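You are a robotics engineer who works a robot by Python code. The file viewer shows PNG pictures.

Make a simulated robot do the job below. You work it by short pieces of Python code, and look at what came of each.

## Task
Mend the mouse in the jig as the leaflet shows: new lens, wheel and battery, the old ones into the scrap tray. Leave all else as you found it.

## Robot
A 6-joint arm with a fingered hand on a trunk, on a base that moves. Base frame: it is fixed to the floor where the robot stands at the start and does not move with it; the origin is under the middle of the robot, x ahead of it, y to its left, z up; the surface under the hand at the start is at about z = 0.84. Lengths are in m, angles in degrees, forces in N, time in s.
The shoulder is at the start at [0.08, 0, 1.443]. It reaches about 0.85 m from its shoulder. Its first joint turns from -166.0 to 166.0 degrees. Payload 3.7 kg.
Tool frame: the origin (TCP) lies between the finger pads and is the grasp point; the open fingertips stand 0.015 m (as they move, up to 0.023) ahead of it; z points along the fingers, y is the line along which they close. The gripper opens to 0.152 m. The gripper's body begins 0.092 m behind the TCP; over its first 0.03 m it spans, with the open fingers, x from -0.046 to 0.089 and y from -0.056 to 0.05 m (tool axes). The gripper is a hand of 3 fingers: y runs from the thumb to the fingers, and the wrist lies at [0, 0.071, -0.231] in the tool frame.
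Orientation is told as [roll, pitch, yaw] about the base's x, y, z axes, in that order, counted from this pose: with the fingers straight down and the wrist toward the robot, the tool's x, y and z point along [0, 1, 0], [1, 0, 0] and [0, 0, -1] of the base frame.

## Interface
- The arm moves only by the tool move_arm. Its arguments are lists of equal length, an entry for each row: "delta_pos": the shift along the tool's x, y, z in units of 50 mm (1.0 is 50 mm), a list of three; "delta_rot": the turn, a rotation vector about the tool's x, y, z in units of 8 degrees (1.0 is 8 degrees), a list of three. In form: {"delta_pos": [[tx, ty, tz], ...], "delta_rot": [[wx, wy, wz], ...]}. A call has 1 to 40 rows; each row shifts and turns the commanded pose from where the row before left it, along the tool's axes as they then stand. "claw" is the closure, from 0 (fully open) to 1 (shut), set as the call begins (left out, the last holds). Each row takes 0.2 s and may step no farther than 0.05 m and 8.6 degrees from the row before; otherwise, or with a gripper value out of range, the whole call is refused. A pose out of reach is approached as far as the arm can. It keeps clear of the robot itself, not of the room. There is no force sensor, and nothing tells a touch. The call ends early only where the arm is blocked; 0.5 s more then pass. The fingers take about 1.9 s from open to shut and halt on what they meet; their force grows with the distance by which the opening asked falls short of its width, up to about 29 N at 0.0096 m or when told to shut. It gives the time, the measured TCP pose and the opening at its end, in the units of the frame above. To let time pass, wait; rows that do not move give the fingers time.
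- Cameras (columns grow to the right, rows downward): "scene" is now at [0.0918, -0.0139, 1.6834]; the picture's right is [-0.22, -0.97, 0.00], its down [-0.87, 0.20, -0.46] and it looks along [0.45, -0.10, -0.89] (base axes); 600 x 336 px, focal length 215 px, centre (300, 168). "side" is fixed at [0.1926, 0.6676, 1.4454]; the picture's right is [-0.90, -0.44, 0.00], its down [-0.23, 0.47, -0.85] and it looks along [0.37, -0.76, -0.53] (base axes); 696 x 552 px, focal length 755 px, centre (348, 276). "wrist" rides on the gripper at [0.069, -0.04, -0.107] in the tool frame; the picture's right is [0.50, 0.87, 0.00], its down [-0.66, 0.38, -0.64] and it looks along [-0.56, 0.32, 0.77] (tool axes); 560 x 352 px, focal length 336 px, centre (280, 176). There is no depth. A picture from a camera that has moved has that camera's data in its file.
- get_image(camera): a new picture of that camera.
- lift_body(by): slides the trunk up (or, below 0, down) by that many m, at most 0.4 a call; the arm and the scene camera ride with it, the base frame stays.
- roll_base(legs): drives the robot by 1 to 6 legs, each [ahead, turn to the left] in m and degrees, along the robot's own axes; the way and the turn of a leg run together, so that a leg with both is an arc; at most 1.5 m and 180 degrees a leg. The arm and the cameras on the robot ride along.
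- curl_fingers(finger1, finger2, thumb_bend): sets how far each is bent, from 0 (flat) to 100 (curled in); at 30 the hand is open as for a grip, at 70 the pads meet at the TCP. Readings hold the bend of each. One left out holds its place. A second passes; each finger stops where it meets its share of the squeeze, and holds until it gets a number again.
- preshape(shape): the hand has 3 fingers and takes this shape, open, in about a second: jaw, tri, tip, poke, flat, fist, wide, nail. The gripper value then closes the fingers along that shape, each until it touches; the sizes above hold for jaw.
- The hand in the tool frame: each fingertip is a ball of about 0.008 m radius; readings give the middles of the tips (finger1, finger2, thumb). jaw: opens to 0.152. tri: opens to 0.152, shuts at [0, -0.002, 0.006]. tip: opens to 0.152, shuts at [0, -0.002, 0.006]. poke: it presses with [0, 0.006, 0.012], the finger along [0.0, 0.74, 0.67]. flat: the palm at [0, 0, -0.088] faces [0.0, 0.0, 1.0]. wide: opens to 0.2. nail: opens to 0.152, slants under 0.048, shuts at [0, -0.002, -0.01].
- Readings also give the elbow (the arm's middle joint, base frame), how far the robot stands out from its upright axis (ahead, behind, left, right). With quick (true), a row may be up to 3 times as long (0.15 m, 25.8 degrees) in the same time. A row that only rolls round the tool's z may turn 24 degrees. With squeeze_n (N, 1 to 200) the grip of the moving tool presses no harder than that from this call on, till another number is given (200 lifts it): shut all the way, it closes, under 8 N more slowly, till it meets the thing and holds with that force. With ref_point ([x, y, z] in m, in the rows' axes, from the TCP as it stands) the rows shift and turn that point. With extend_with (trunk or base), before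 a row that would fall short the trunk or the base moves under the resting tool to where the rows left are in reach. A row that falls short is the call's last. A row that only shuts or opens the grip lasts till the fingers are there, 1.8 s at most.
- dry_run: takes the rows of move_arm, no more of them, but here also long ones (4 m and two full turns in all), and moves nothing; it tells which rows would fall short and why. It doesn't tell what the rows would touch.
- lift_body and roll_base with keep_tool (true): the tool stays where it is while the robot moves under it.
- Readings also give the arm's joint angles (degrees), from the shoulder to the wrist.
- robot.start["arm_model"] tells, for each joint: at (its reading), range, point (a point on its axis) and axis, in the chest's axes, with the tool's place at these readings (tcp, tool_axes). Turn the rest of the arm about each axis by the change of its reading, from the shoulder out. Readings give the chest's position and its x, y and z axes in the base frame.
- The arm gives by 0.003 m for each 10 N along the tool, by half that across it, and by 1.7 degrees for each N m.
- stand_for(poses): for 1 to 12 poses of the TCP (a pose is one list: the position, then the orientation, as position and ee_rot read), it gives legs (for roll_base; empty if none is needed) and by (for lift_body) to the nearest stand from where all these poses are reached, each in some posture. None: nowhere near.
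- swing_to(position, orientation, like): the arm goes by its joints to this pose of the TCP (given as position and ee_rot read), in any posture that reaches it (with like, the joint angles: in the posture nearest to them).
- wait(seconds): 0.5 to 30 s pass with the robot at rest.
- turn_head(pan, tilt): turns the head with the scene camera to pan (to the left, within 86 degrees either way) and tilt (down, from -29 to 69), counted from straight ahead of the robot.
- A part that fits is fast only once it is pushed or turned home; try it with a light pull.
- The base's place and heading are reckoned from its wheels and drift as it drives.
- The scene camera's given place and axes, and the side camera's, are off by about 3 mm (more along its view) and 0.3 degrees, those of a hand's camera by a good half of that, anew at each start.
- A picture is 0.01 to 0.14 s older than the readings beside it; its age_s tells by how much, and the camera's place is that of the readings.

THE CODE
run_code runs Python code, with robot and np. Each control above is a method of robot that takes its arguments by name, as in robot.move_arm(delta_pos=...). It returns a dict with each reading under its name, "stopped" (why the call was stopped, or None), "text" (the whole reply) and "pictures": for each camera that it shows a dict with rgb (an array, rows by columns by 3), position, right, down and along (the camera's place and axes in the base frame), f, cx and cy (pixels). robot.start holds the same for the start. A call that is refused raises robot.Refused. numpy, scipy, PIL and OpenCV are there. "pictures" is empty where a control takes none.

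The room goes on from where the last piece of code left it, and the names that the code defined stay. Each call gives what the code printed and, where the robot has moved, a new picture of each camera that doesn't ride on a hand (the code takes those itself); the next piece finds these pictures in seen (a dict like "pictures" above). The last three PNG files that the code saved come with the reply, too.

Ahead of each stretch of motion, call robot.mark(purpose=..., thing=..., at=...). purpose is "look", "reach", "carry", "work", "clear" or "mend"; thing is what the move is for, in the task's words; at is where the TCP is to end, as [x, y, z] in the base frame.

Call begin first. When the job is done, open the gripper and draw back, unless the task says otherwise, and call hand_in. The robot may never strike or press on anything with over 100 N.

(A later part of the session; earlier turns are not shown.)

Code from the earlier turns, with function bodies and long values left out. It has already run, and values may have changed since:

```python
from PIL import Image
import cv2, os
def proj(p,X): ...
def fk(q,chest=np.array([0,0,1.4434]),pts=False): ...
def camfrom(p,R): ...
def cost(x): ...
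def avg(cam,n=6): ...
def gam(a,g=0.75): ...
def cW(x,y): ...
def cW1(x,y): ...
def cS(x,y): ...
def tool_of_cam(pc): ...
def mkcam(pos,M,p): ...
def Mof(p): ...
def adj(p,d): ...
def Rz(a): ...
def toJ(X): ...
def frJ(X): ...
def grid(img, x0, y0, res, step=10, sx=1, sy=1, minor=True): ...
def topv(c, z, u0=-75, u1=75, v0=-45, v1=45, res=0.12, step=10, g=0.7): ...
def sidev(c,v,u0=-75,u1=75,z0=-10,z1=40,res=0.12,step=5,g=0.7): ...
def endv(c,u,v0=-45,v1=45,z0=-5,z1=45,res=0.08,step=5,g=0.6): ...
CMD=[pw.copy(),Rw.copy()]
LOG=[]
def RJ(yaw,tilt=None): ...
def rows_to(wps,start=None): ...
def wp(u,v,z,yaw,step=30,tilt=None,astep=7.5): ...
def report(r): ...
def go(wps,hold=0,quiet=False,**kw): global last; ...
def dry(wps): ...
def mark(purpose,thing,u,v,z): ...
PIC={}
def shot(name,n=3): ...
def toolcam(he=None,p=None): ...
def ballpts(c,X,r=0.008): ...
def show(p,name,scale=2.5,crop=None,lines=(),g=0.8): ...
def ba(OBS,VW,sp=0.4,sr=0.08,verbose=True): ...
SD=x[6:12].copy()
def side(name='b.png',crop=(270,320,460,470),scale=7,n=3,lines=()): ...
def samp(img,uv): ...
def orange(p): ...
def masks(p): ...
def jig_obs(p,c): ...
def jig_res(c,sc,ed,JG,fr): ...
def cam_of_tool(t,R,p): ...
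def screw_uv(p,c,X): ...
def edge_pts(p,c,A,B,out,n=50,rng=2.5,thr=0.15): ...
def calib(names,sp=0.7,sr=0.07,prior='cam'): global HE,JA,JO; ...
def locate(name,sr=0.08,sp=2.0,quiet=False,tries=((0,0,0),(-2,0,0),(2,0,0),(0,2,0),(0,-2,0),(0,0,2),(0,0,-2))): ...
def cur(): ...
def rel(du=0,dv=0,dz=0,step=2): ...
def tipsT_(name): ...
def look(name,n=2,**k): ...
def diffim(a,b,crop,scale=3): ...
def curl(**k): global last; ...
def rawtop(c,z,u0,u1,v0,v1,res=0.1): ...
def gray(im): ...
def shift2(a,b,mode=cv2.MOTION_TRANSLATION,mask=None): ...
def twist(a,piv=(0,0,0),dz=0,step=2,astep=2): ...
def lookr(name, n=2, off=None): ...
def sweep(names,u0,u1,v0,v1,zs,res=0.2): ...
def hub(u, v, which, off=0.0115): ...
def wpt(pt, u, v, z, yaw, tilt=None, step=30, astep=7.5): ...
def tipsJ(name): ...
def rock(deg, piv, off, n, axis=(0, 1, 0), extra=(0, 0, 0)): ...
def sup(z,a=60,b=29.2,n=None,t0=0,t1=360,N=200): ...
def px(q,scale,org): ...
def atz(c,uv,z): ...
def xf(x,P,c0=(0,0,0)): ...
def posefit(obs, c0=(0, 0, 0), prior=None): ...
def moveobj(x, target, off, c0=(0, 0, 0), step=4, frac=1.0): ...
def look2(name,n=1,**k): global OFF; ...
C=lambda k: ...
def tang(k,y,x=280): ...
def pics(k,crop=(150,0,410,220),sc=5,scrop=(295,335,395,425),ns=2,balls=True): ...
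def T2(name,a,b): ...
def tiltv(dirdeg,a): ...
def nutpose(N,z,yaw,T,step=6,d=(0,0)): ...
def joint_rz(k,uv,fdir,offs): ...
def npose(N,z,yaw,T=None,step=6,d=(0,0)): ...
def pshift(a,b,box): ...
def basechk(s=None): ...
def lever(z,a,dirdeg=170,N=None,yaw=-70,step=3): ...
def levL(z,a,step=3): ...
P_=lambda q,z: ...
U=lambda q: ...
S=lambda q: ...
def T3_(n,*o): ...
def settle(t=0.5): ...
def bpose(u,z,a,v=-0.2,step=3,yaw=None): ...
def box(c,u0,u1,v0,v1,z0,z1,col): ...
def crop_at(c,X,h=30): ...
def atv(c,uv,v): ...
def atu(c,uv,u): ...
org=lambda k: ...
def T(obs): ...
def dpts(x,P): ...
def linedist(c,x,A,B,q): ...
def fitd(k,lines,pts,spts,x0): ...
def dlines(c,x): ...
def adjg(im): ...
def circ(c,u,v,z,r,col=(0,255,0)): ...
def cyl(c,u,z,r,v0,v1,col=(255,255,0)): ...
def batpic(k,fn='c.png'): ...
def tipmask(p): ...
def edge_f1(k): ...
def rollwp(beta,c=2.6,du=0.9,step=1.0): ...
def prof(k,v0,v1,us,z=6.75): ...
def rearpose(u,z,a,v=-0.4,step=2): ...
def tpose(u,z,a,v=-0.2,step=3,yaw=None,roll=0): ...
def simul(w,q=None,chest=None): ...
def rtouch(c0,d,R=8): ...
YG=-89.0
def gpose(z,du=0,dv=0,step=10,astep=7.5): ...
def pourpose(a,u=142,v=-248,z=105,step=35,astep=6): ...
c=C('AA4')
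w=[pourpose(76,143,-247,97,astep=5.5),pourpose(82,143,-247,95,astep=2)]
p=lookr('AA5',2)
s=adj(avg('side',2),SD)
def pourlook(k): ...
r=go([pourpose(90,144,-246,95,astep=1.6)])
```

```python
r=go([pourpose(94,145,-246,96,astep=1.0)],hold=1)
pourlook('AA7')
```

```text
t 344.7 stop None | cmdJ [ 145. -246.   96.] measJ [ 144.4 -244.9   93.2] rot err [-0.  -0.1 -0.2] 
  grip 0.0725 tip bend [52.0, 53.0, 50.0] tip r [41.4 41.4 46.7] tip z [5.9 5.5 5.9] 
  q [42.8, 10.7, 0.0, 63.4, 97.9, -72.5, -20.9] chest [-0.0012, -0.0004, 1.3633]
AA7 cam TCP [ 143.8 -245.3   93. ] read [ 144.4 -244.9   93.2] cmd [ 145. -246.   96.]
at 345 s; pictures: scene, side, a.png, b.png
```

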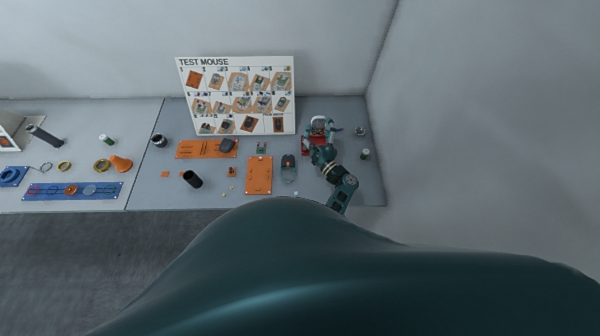

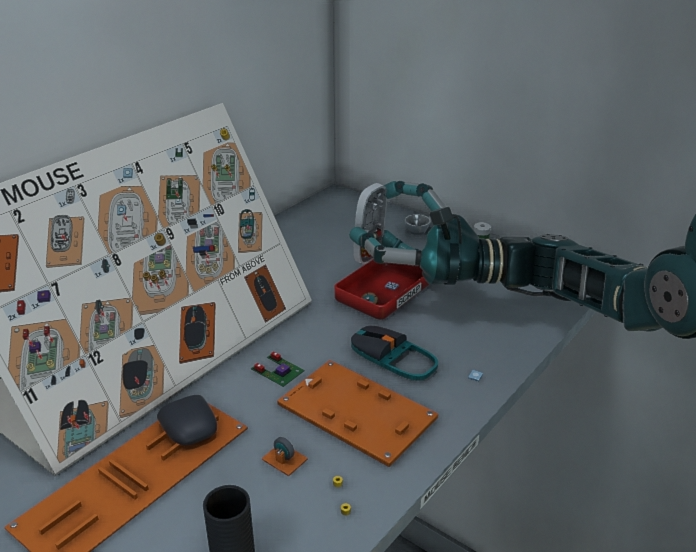

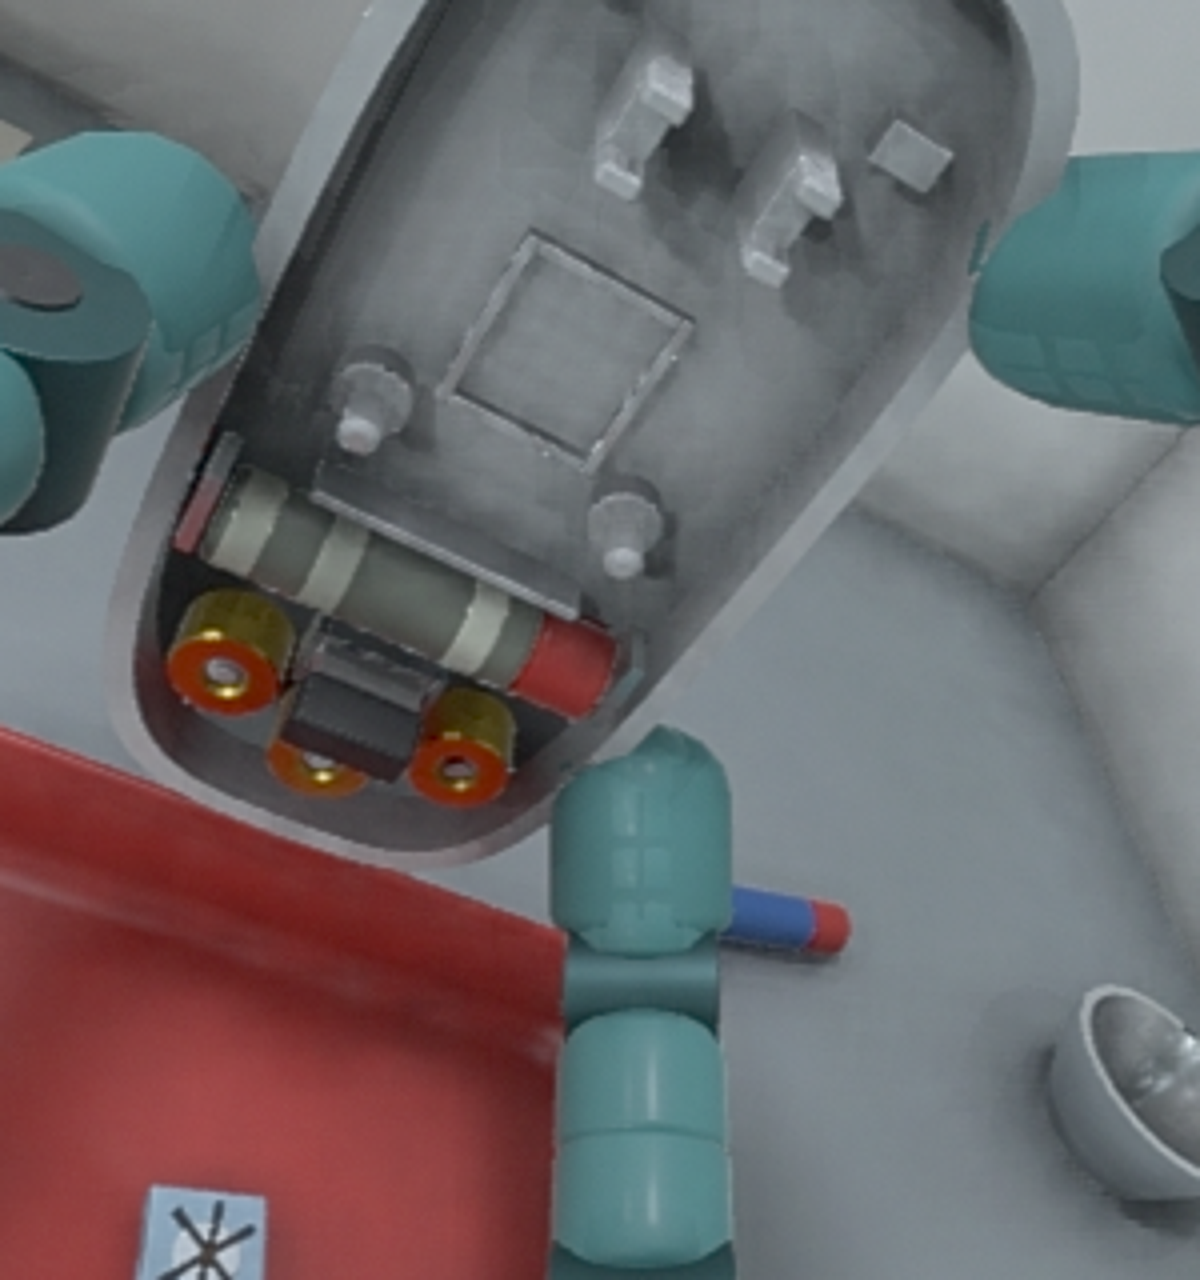

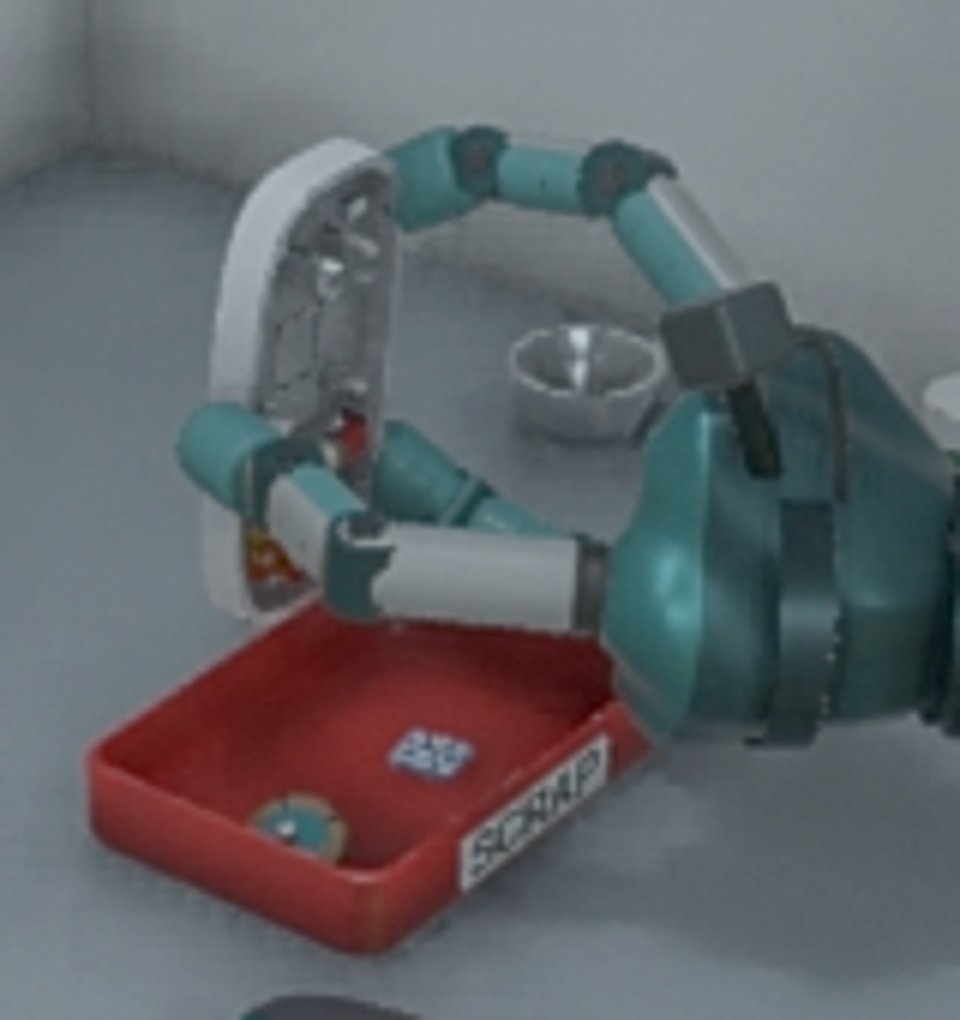

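```python
w=[pourpose(98,144,-246,104,astep=1.0)]
dry(w+[pourpose(104,143,-246,118,astep=1.0)])
r=go(w,hold=1)
pourlook('AA8')
q=np.array(r['joint angles']);print(toJ(fk(q,np.array(r['chest position']),True)[2][3:]).round(0))
```

```text
10 rows: every row is in reach
fingertips at the last pose, as now bent (base frame): [[0.56, -0.228, 1.002], [0.577, -0.233, 0.932], [0.583, -0.164, 0.966]]
t 346.2 stop None | cmdJ [ 144. -246.  104.] measJ [ 144.4 -244.7  102.1] rot err [ 0.1 -0.1 -0.2] 
  grip 0.0723 tip bend [53.0, 53.0, 50.0] tip r [41.4 41.9 46.7] tip z [5.9 5.2 5.9] 
  q [42.7, 11.8, 0.0, 59.8, 101.8, -74.0, -26.9] chest [-0.0012, -0.0004, 1.3633]
AA8 cam TCP [ 144.2 -244.1  100.1] read [ 144.4 -244.7  102.1] cmd [ 144. -246.  104.]
[[-289. -193.  186.]
 [-230. -229.  127.]
 [ -85. -316.   71.]
 [ -32. -271.   77.]]
at 346 s; pictures: scene, side, a.png, b.png
```

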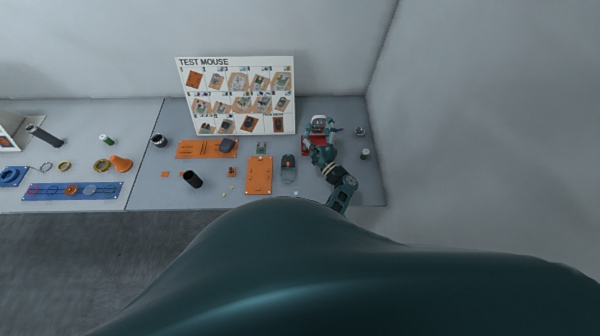

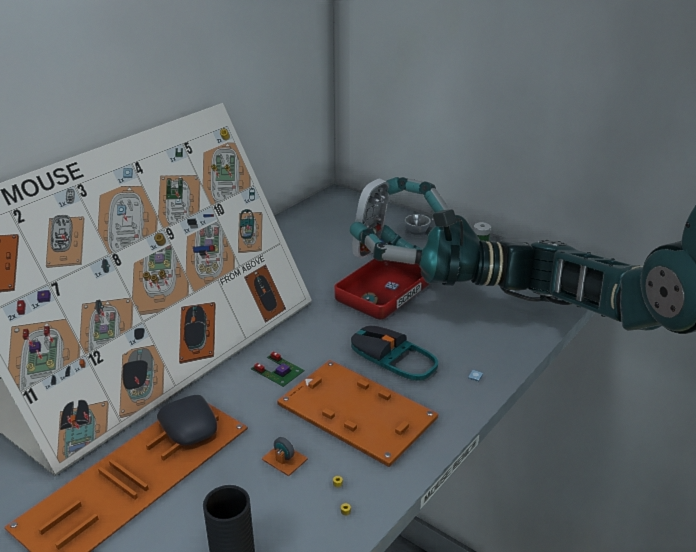

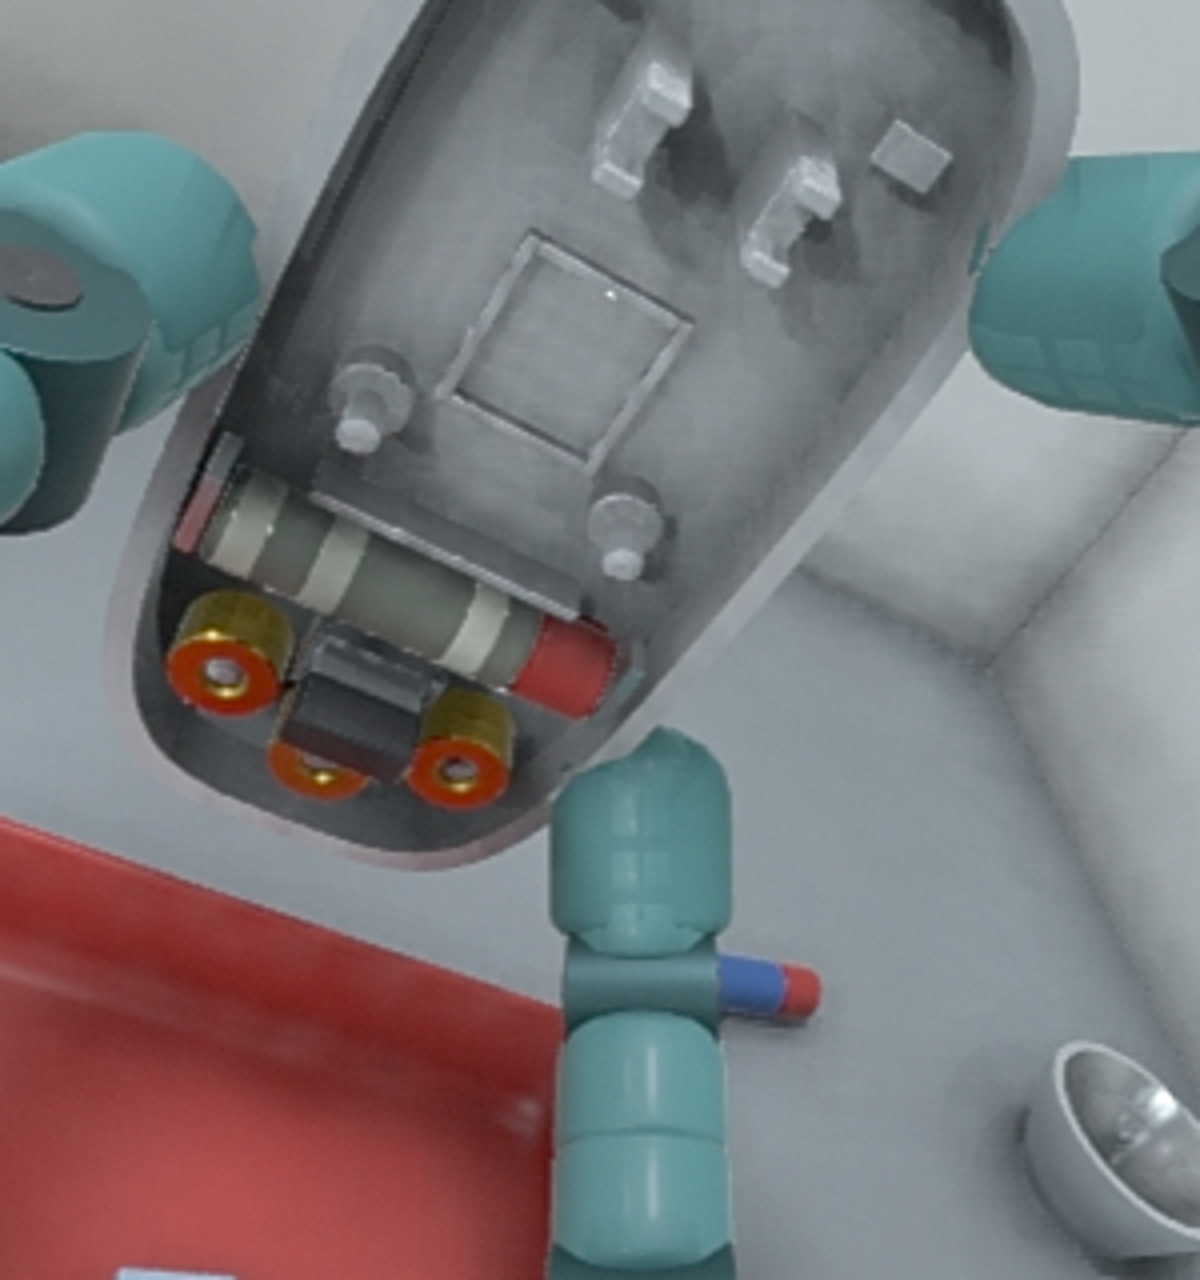

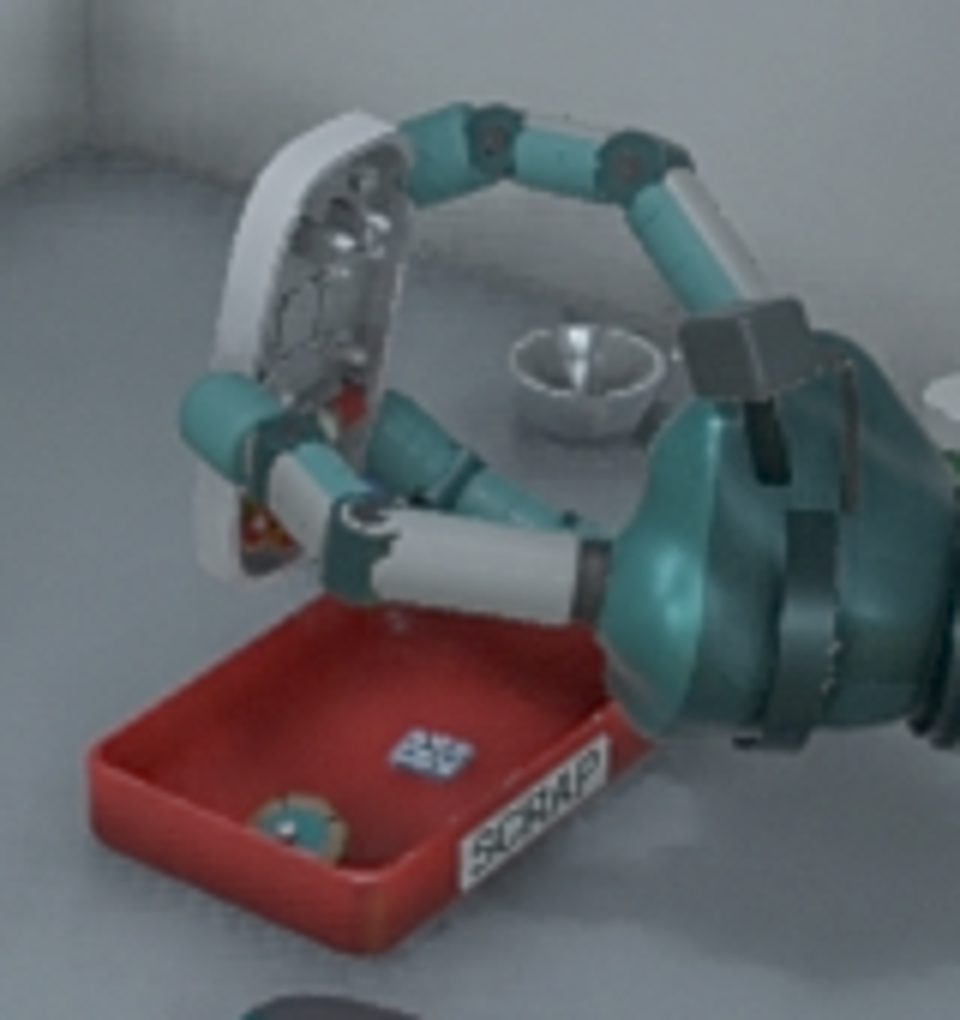

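```python
BX={'post':(202,118,218,136),'wL':(160,178,194,202),'wR':(221,202,251,224),'wM':(186,207,212,222),'dongle':(190,187,228,212),'battL':(170,136,212,172),'battR':(232,166,276,200)}
def eccshift(a,b,bx):
    x0,y0,x1,y1=bx
    def e(p):
        im=cv2.GaussianBlur(p['rgb'].astype(np.float32),(0,0),0.7)
        g=sum(np.hypot(cv2.Sobel(im[...,i],cv2.CV_32F,1,0),cv2.Sobel(im[...,i],cv2.CV_32F,0,1)) for i in range(3));return np.sqrt(g)
    A,B_=e(a),e(b);k=10;m=5
    T_=cv2.resize(A[y0:y1,x0:x1],None,fx=k,fy=k,interpolation=cv2.INTER_CUBIC);I=cv2.resize(B_[y0-m:y1+m,x0-m:x1+m],None,fx=k,fy=k,interpolation=cv2.INTER_CUBIC)
    _,mx,_,loc=cv2.minMaxLoc(cv2.matchTemplate(I,T_,cv2.TM_CCOEFF_NORMED));return round(loc[0]/k-m,1),round(loc[1]/k-m,1)
for k in ['AA2','AA3','AA4','AA6','AA7','AA8']:
    print(k,{n:eccshift(PIC['AA5'],PIC[k],b) for n,b in BX.items()})
# image motion for 1 mm outward travel
c=C('AA2')
for X in [(-40,14,9.7),(-40,-14,9.7),(-21,0,10)]: print(np.round(proj(c,frJ(np.array(X)+[0,0,1]))-proj(c,frJ(X)),2),np.round(proj(c,frJ(np.array(X)+[-1,0,0]))-proj(c,frJ(X)),2))
Image.fromarray(np.hstack([show(PIC[k],None,6,(155,120,290,235),(),0.6) for k in ('AA3','AA8')])).save('a.png')
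```

```text
AA2 {'post': (1.6, 0.3), 'wL': (1.6, 0.1), 'wR': (2.5, 0.4), 'wM': (1.9, 0.1), 'dongle': (3.0, -1.7), 'battL': (1.7, 0.7), 'battR': (1.9, 0.5)}
AA3 {'post': (0.2, -0.2), 'wL': (1.1, -0.5), 'wR': (1.6, -0.3), 'wM': (1.3, -0.9), 'dongle': (2.4, -2.3), 'battL': (1.0, 0.1), 'battR': (1.0, 0.1)}
AA4 {'post': (0.0, 0.0), 'wL': (0.3, 0.2), 'wR': (-0.2, 0.2), 'wM': (-0.6, -0.3), 'dongle': (0.3, 0.5), 'battL': (0.0, 0.4), 'battR': (0.0, 0.5)}
AA6 {'post': (-0.3, 0.0), 'wL': (0.0, 0.1), 'wR': (0.0, 0.1), 'wM': (-0.2, 0.0), 'dongle': (0.1, -0.2), 'battL': (-0.1, 0.2), 'battR': (-0.1, 0.1)}
AA7 {'post': (-0.3, 0.0), 'wL': (-0.1, 0.2), 'wR': (-0.1, 0.2), 'wM': (-0.3, 0.0), 'dongle': (0.2, -0.1), 'battL': (-0.1, 0.2), 'battR': (-0.2, 0.2)}
AA8 {'post': (-0.5, 0.1), 'wL': (-0.1, 0.3), 'wR': (-0.2, 0.5), 'wM': (-0.4, 0.3), 'dongle': (0.2, 0.1), 'battL': (-0.2, 0.5), 'battR': (-0.3, 0.5)}
[-0.53  1.58] [-0.81  1.46]
[-0.21  1.6 ] [-0.97  1.29]
[-0.29  1.56] [-1.04  1.59]
at 346 s; pictures: a.png
```

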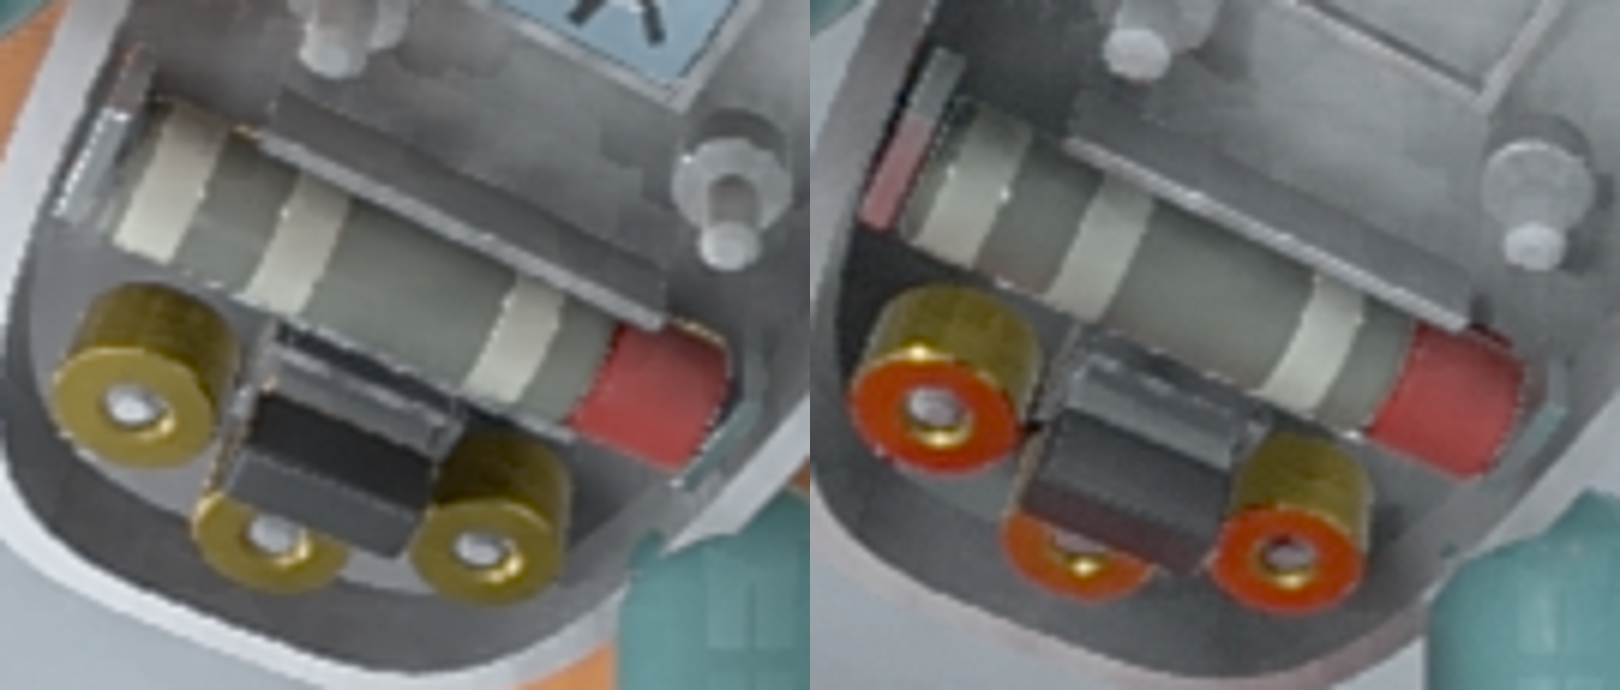

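```python
pourlook('AB0')
show(PIC['AB0'],'c.png',2.5,None,(),0.7)
print(BX)
for k in BX: print(k,eccshift(PIC['AA5'],PIC['AB0'],BX[k]))
```

```text
AB0 cam TCP [ 144.2 -244.1  100.1] read [ 144.4 -244.7  102.1] cmd [ 144. -246.  104.]
{'post': (202, 118, 218, 136), 'wL': (160, 178, 194, 202), 'wR': (221, 202, 251, 224), 'wM': (186, 207, 212, 222), 'dongle': (190, 187, 228, 212), 'battL': (170, 136, 212, 172), 'battR': (232, 166, 276, 200)}
post (-0.5, 0.1)
wL (-0.1, 0.3)
wR (-0.2, 0.5)
wM (-0.4, 0.3)
dongle (0.2, 0.1)
battL (-0.2, 0.5)
battR (-0.3, 0.5)
at 346 s; pictures: a.png, b.png, c.png
```

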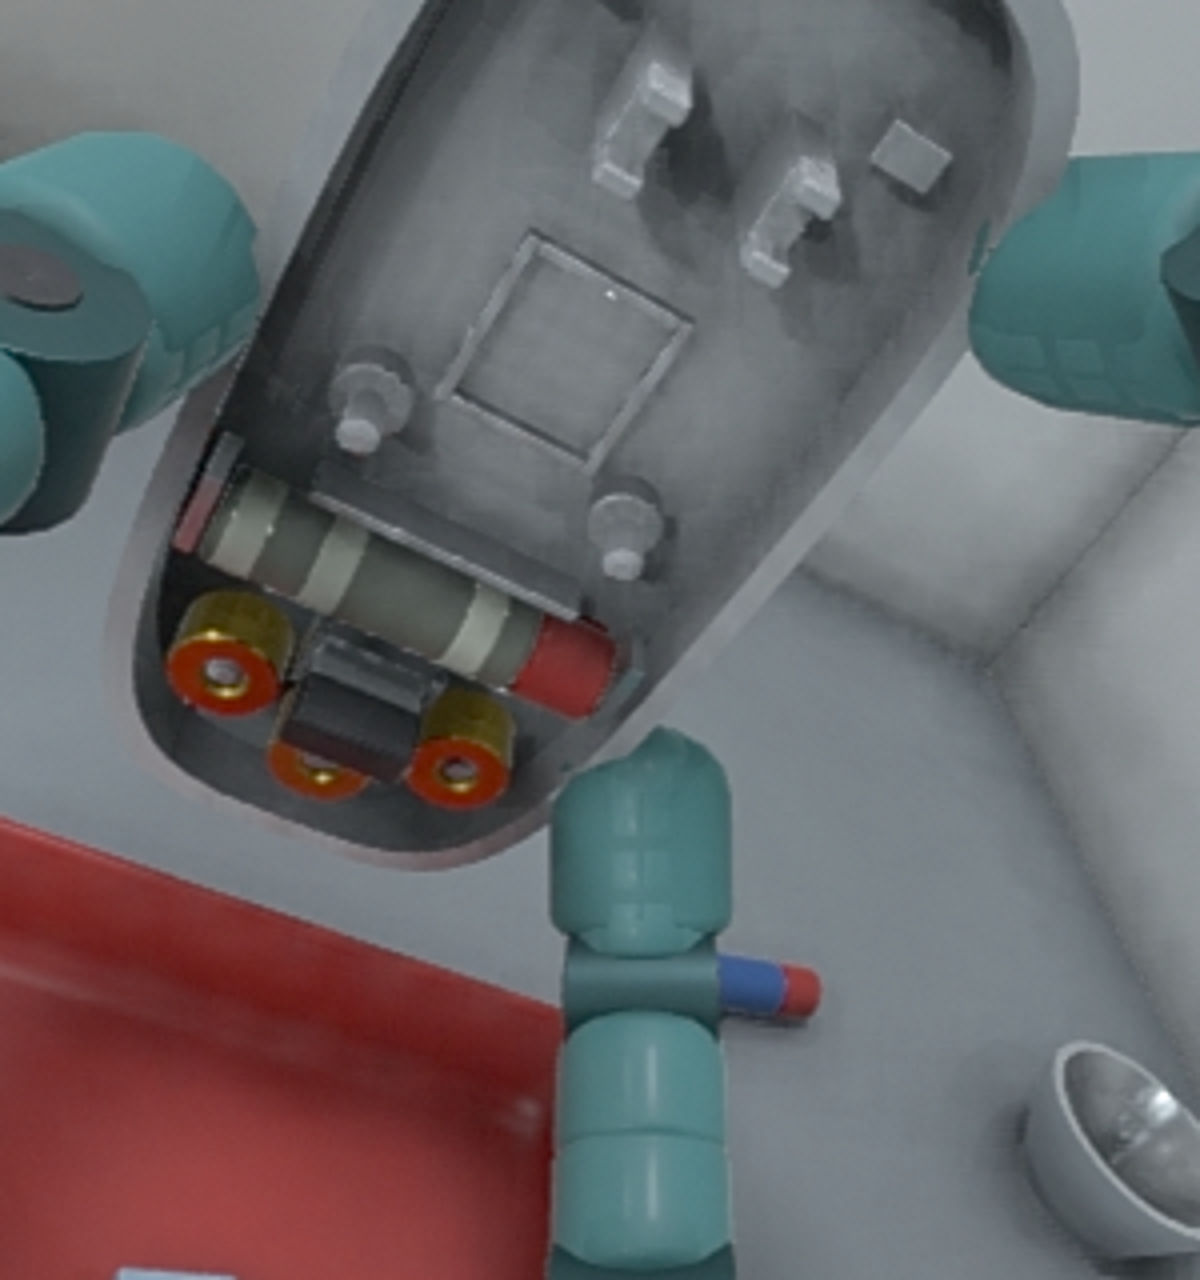

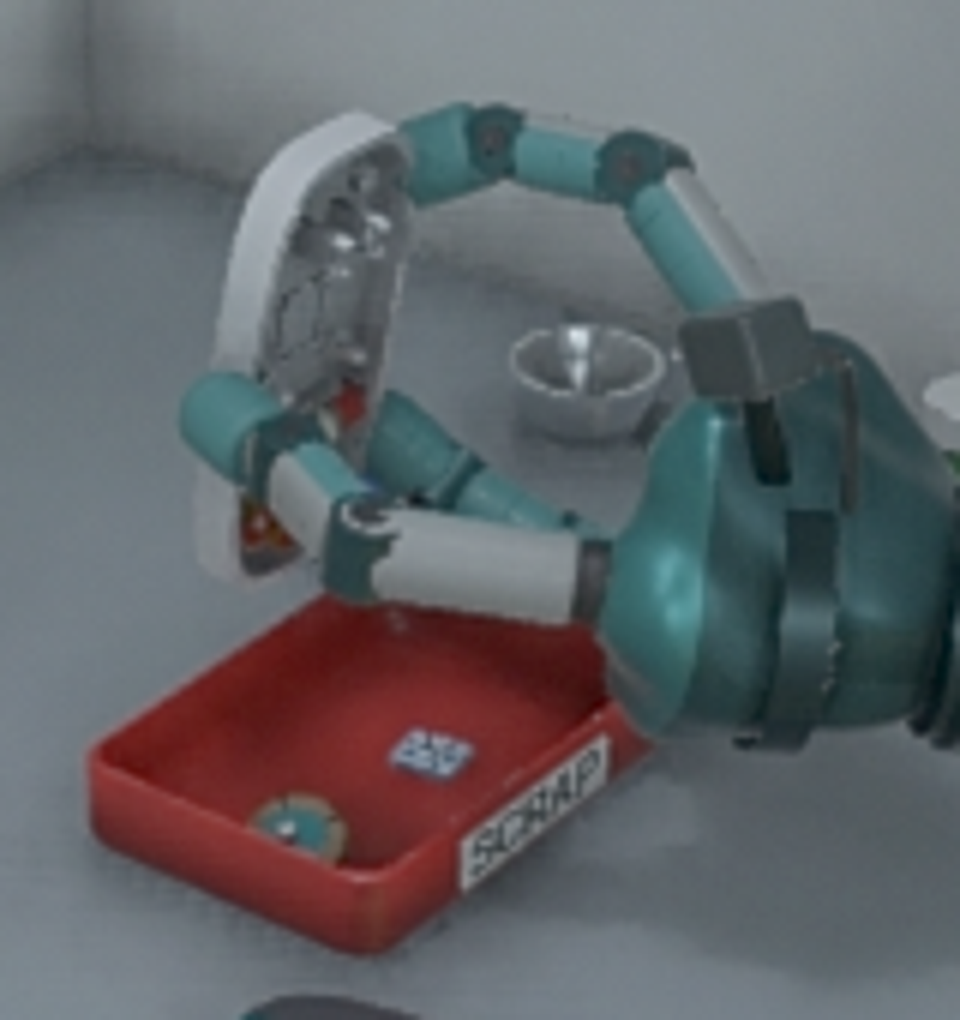

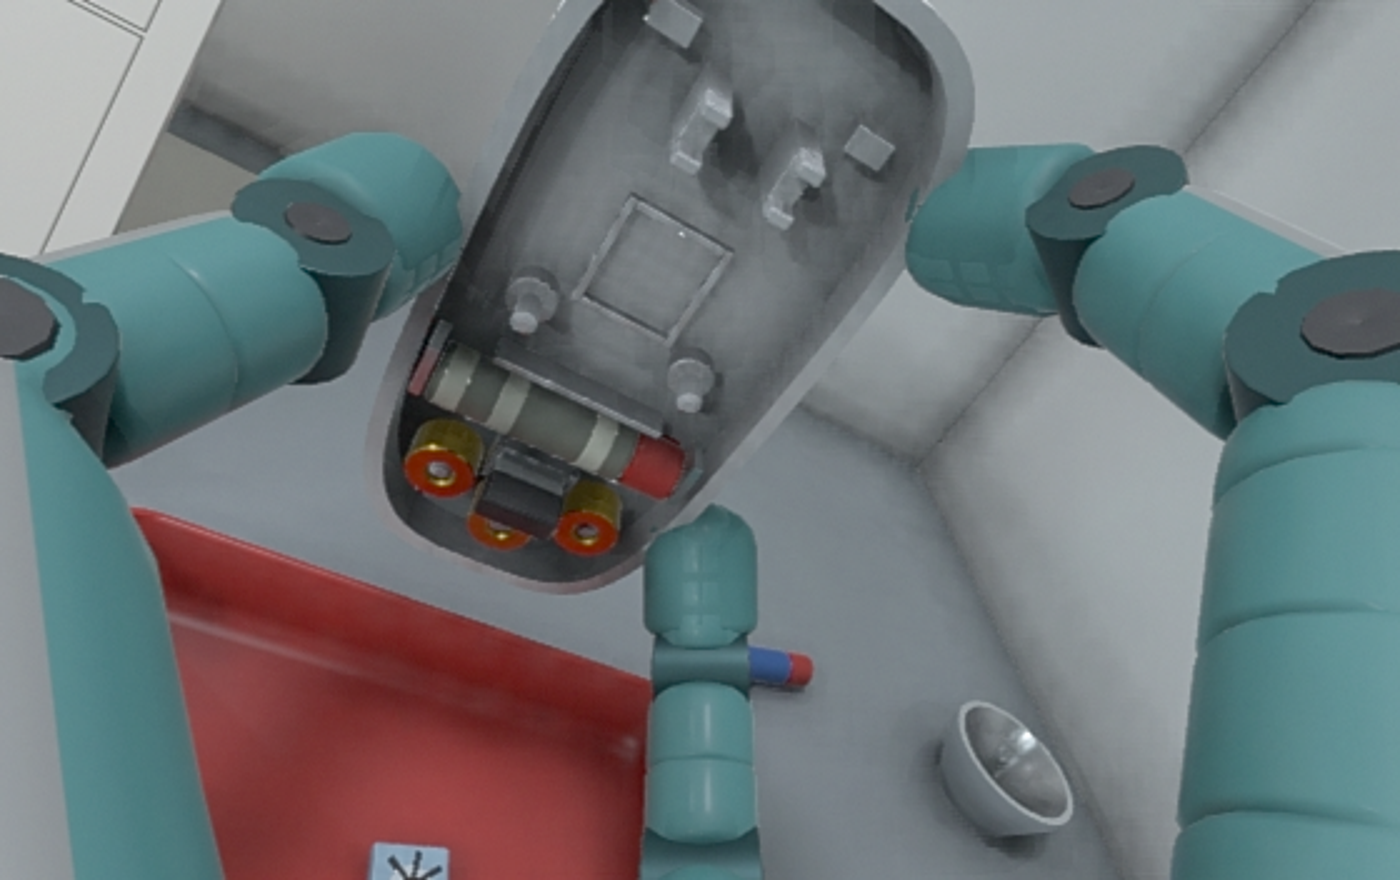

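```python
mark('work','old battery (into the scrap tray)',156,-246,105.5)
w=[pourpose(98,156,-246,105.5,step=50)]
dry(w)
go(w,hold=2)
pourlook('AB1')
for k in BX: print(k,eccshift(PIC['AA5'],PIC['AB1'],BX[k]))
```

```text
1 rows: every row is in reach
fingertips at the last pose, as now bent (base frame): [[0.577, -0.232, 0.99], [0.586, -0.235, 0.919], [0.596, -0.167, 0.953]]
t 347.3 stop None | cmdJ [ 156.  -246.   105.5] measJ [ 156.6 -244.8  102.1] rot err [ 0.1 -0.1 -0.2] 
  grip 0.0722 tip bend [53.0, 53.0, 50.0] tip r [41.4 41.5 46.7] tip z [5.9 4.7 5.9] 
  q [41.6, 13.7, 0.0, 57.4, 102.3, -73.1, -27.6] chest [-0.0012, -0.0004, 1.3633]
AB1 cam TCP [ 155.6 -244.5  101.8] read [ 156.6 -244.8  102.1] cmd [ 156.  -246.   105.5]
post (-0.5, 0.1)
wL (-0.2, 0.4)
wR (-0.2, 0.6)
wM (-0.6, 0.4)
dongle (0.1, 0.5)
battL (-4.6, -1.2)
battR (0.0, 0.9)
at 348 s; pictures: scene, side, a.png, b.png
```

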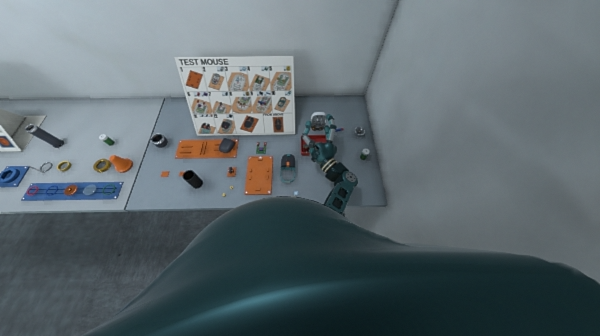

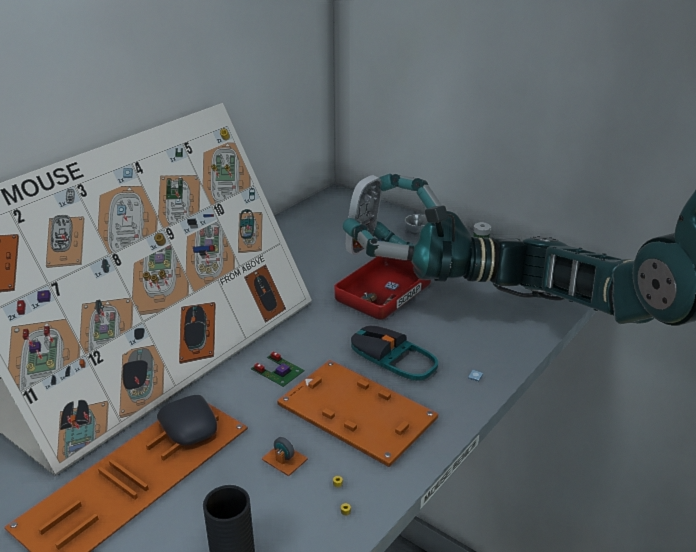

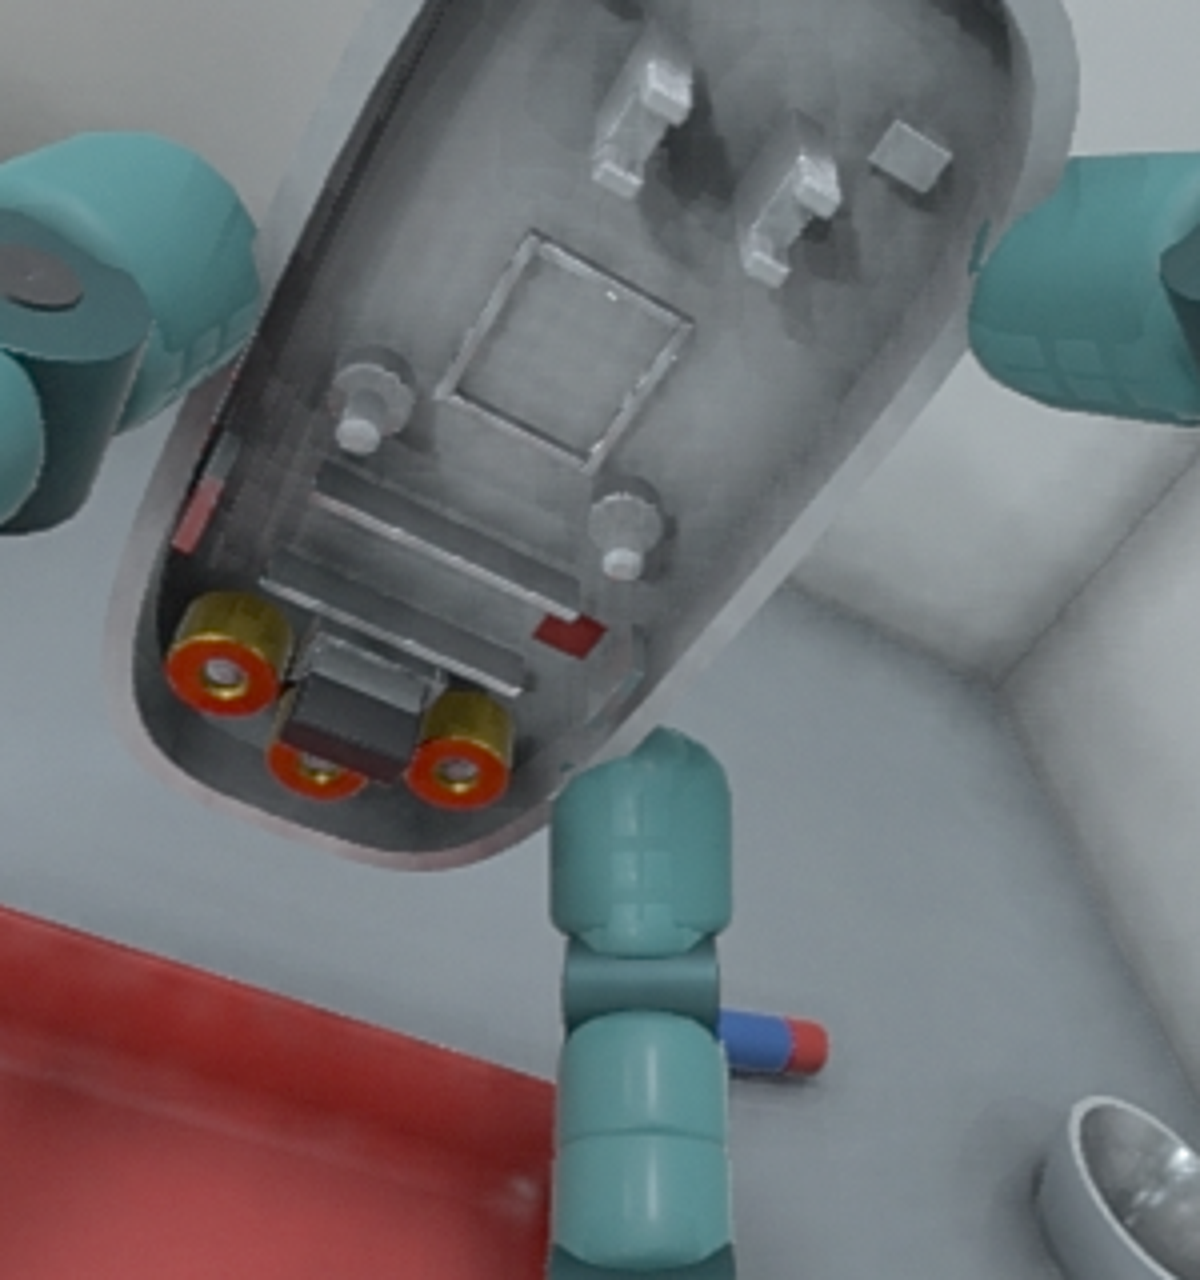

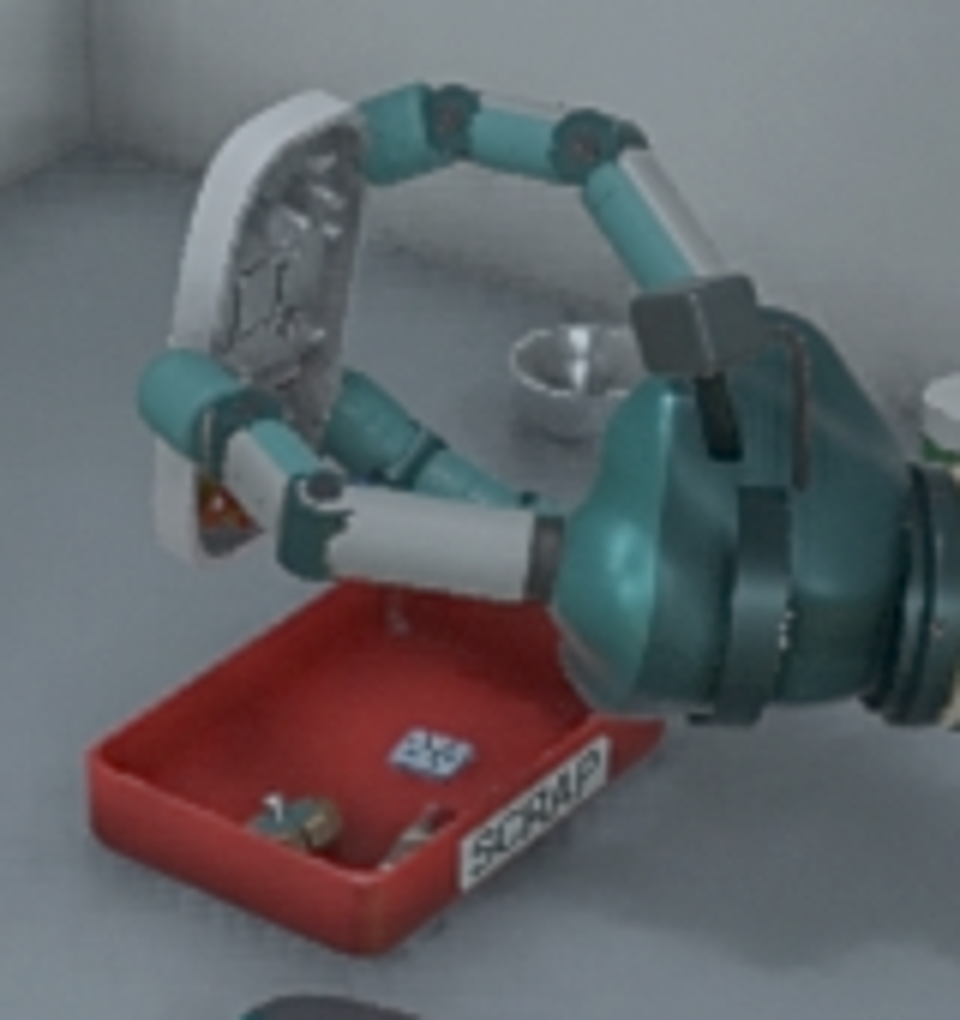

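```python
w=[pourpose(55,140,-246,108,astep=7),pourpose(8,20,-50,85,astep=7),gpose(36,0.3,-1.2,step=20)]
dry(w)
for k in ['AA1','AA2','AA3']:
    t,R=PIC[k]['tool'];print(k,toJ(t).round(2),toJ(PIC[k]['cmd'][0]).round(2))
```

```text
18 rows: every row is in reach
fingertips at the last pose, as now bent (base frame): [[0.508, 0.021, 0.879], [0.437, 0.035, 0.88], [0.486, 0.095, 0.879]]
AA1 [  0.5  -10.03  13.5 ] [  0.75 -11.6   15.5 ]
AA2 [  0.98 -11.31  13.81] [  0.75 -11.6   15.5 ]
AA3 [ 0.31 -8.34 23.25] [  0.75 -11.6   25.3 ]
at 348 s; pictures: scene, side
```

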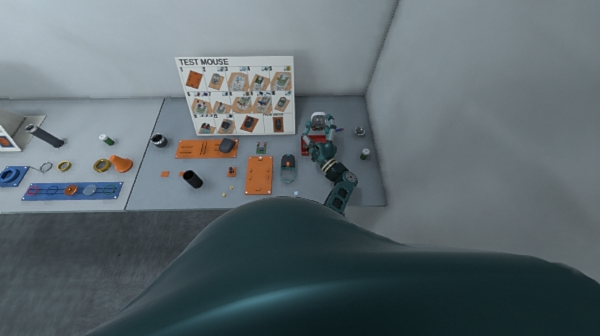

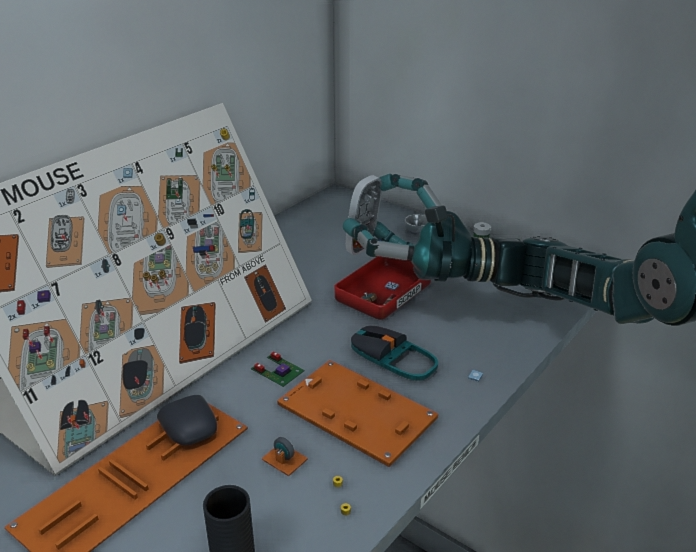

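```python
OF=np.array([-0.4,3.0,-2.0])
mark('carry','mouse base (back into the jig)',1,-11.9,13.8)
w=[pourpose(55,140,-246,108,astep=7),pourpose(8,20,-50,85,astep=7),gpose(45,1.0,-2.0,step=25),gpose(24,1.0,-2.0,step=11)]
simul(w)
go(w,hold=1)
look2('AB2',2)
t,R=PIC['AB2']['tool'];print(toJ(t),toJ(t)-toJ(CMD[0]))
show(PIC['AB2'],'a.png',3,(80,0,480,352),(),0.7)
show(PIC['AA3'],'b.png',3,(80,0,480,352),(),0.7)
```

```text
[ 154. -246.  106.] tilt 92 [ 42.  11.  68.  95. -71. -14.] e0.00 elbow [-292. -190.  185.] wrist [ -77. -317.  100.]
[ 151. -246.  106.] tilt 86 [ 42.   9.  76.  88. -70.  -2.] e0.00 elbow [-300. -186.  182.] wrist [ -78. -317.  125.]
[ 149. -246.  107.] tilt 80 [ 42.   9.  82.  81. -71.  10.] e0.00 elbow [-303. -184.  181.] wrist [ -77. -317.  150.]
[ 147. -246.  107.] tilt 73 [ 42.   9.  87.  74. -74.  20.] e0.00 elbow [-302. -184.  182.] wrist [ -74. -317.  174.]
[ 145. -246.  107.] tilt 67 [ 41.  10.  91.  69. -77.  30.] e0.00 elbow [-297. -186.  183.] wrist [ -68. -317.  197.]
[ 142. -246.  108.] tilt 61 [ 41.  12.  93.  64. -81.  39.] e0.00 elbow [-288. -190.  186.] wrist [ -59. -317.  220.]
[ 140. -246.  108.] tilt 55 [ 40.  14.  95.  60. -85.  47.] e0.00 elbow [-276. -194.  190.] wrist [ -48. -317.  241.]
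[ 123. -218.  105.] tilt 48 [ 36.  12. 101.  55. -89.  58.] e0.00 elbow [-280. -184.  187.] wrist [ -48. -289.  259.]
[ 106. -190.  101.] tilt 42 [ 32.  12. 105.  51. -92.  67.] e0.00 elbow [-280. -175.  186.] wrist [ -46. -261.  275.]
[  89. -162.   98.] tilt 35 [ 27.  12. 108.  48. -96.  77.] e0.00 elbow [-277. -168.  187.] wrist [ -42. -233.  288.]
[  71. -134.   95.] tilt 28 [  22.   13.  110.   45. -100.   85.] e0.00 elbow [-272. -160.  188.] wrist [ -36. -205.  299.]
[  54. -106.   92.] tilt 21 [  18.   14.  110.   43. -104.   94.] e0.00 elbow [-264. -152.  190.] wrist [ -29. -177.  307.]
[ 37. -78.  88.] tilt 15 [  13.   15.  109.   42. -106.  101.] e0.00 elbow [-256. -143.  193.] wrist [ -20. -149.  312.]
[ 20. -50.  85.] tilt 8 [   9.   17.  107.   42. -109.  109.] e0.00 elbow [-247. -133.  196.] wrist [ -11. -121.  313.]
[ 14. -38.  72.] tilt 5 [   7.   17.  105.   42. -107.  110.] e0.00 elbow [-247. -129.  196.] wrist [  -6. -109.  302.]
[  8. -27.  60.] tilt 3 [   5.   17.  102.   41. -106.  111.] e0.00 elbow [-247. -125.  196.] wrist [ -2. -97. 290.]
[  1. -15.  47.] tilt 0 [   4.   17.   98.   41. -105.  112.] e0.00 elbow [-246. -121.  197.] wrist [  3. -86. 278.]
[  1. -15.  37.] tilt 0 [   4.   16.   97.   41. -103.  111.] e0.00 elbow [-249. -121.  196.] wrist [  3. -86. 267.]
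[  1. -15.  26.] tilt 0 [   4.   16.   95.   41. -102.  109.] e0.00 elbow [-252. -122.  195.] wrist [  3. -86. 257.]
t 352.1 stop None | cmdJ [  1.4 -14.9  26. ] measJ [  2.2 -13.6  24. ] rot err [ 0.1 -0.2 -0.1] 
  grip 0.0719 tip bend [53.0, 53.0, 50.0] tip r [41.4 41.7 46.7] tip z [5.9 5.5 5.9] 
  q [3.6, 15.6, 0.0, 95.3, 40.6, -101.0, 108.9] chest [-0.0012, -0.0002, 1.3633]
AB2 cmd [  1.4 -14.9  26. ] true [  1.77 -13.17  23.21] true-cmd [ 0.37  1.73 -2.79] rot [ 0.04 -0.13 -0.22] n 1 53 rms 0.49
[[37.8, -33.6, 17.4], [-33.8, -34.9, 17.6], [1.5, 33.5, 17.3]]
[[37.8, -33.6, 17.4], [-33.8, -34.9, 17.6], [1.5, 33.5, 17.3]]
[  1.7734 -13.1726  23.2066] [ 0.3734  1.7274 -2.7934]
at 352 s; pictures: scene, side, a.png, b.png
```

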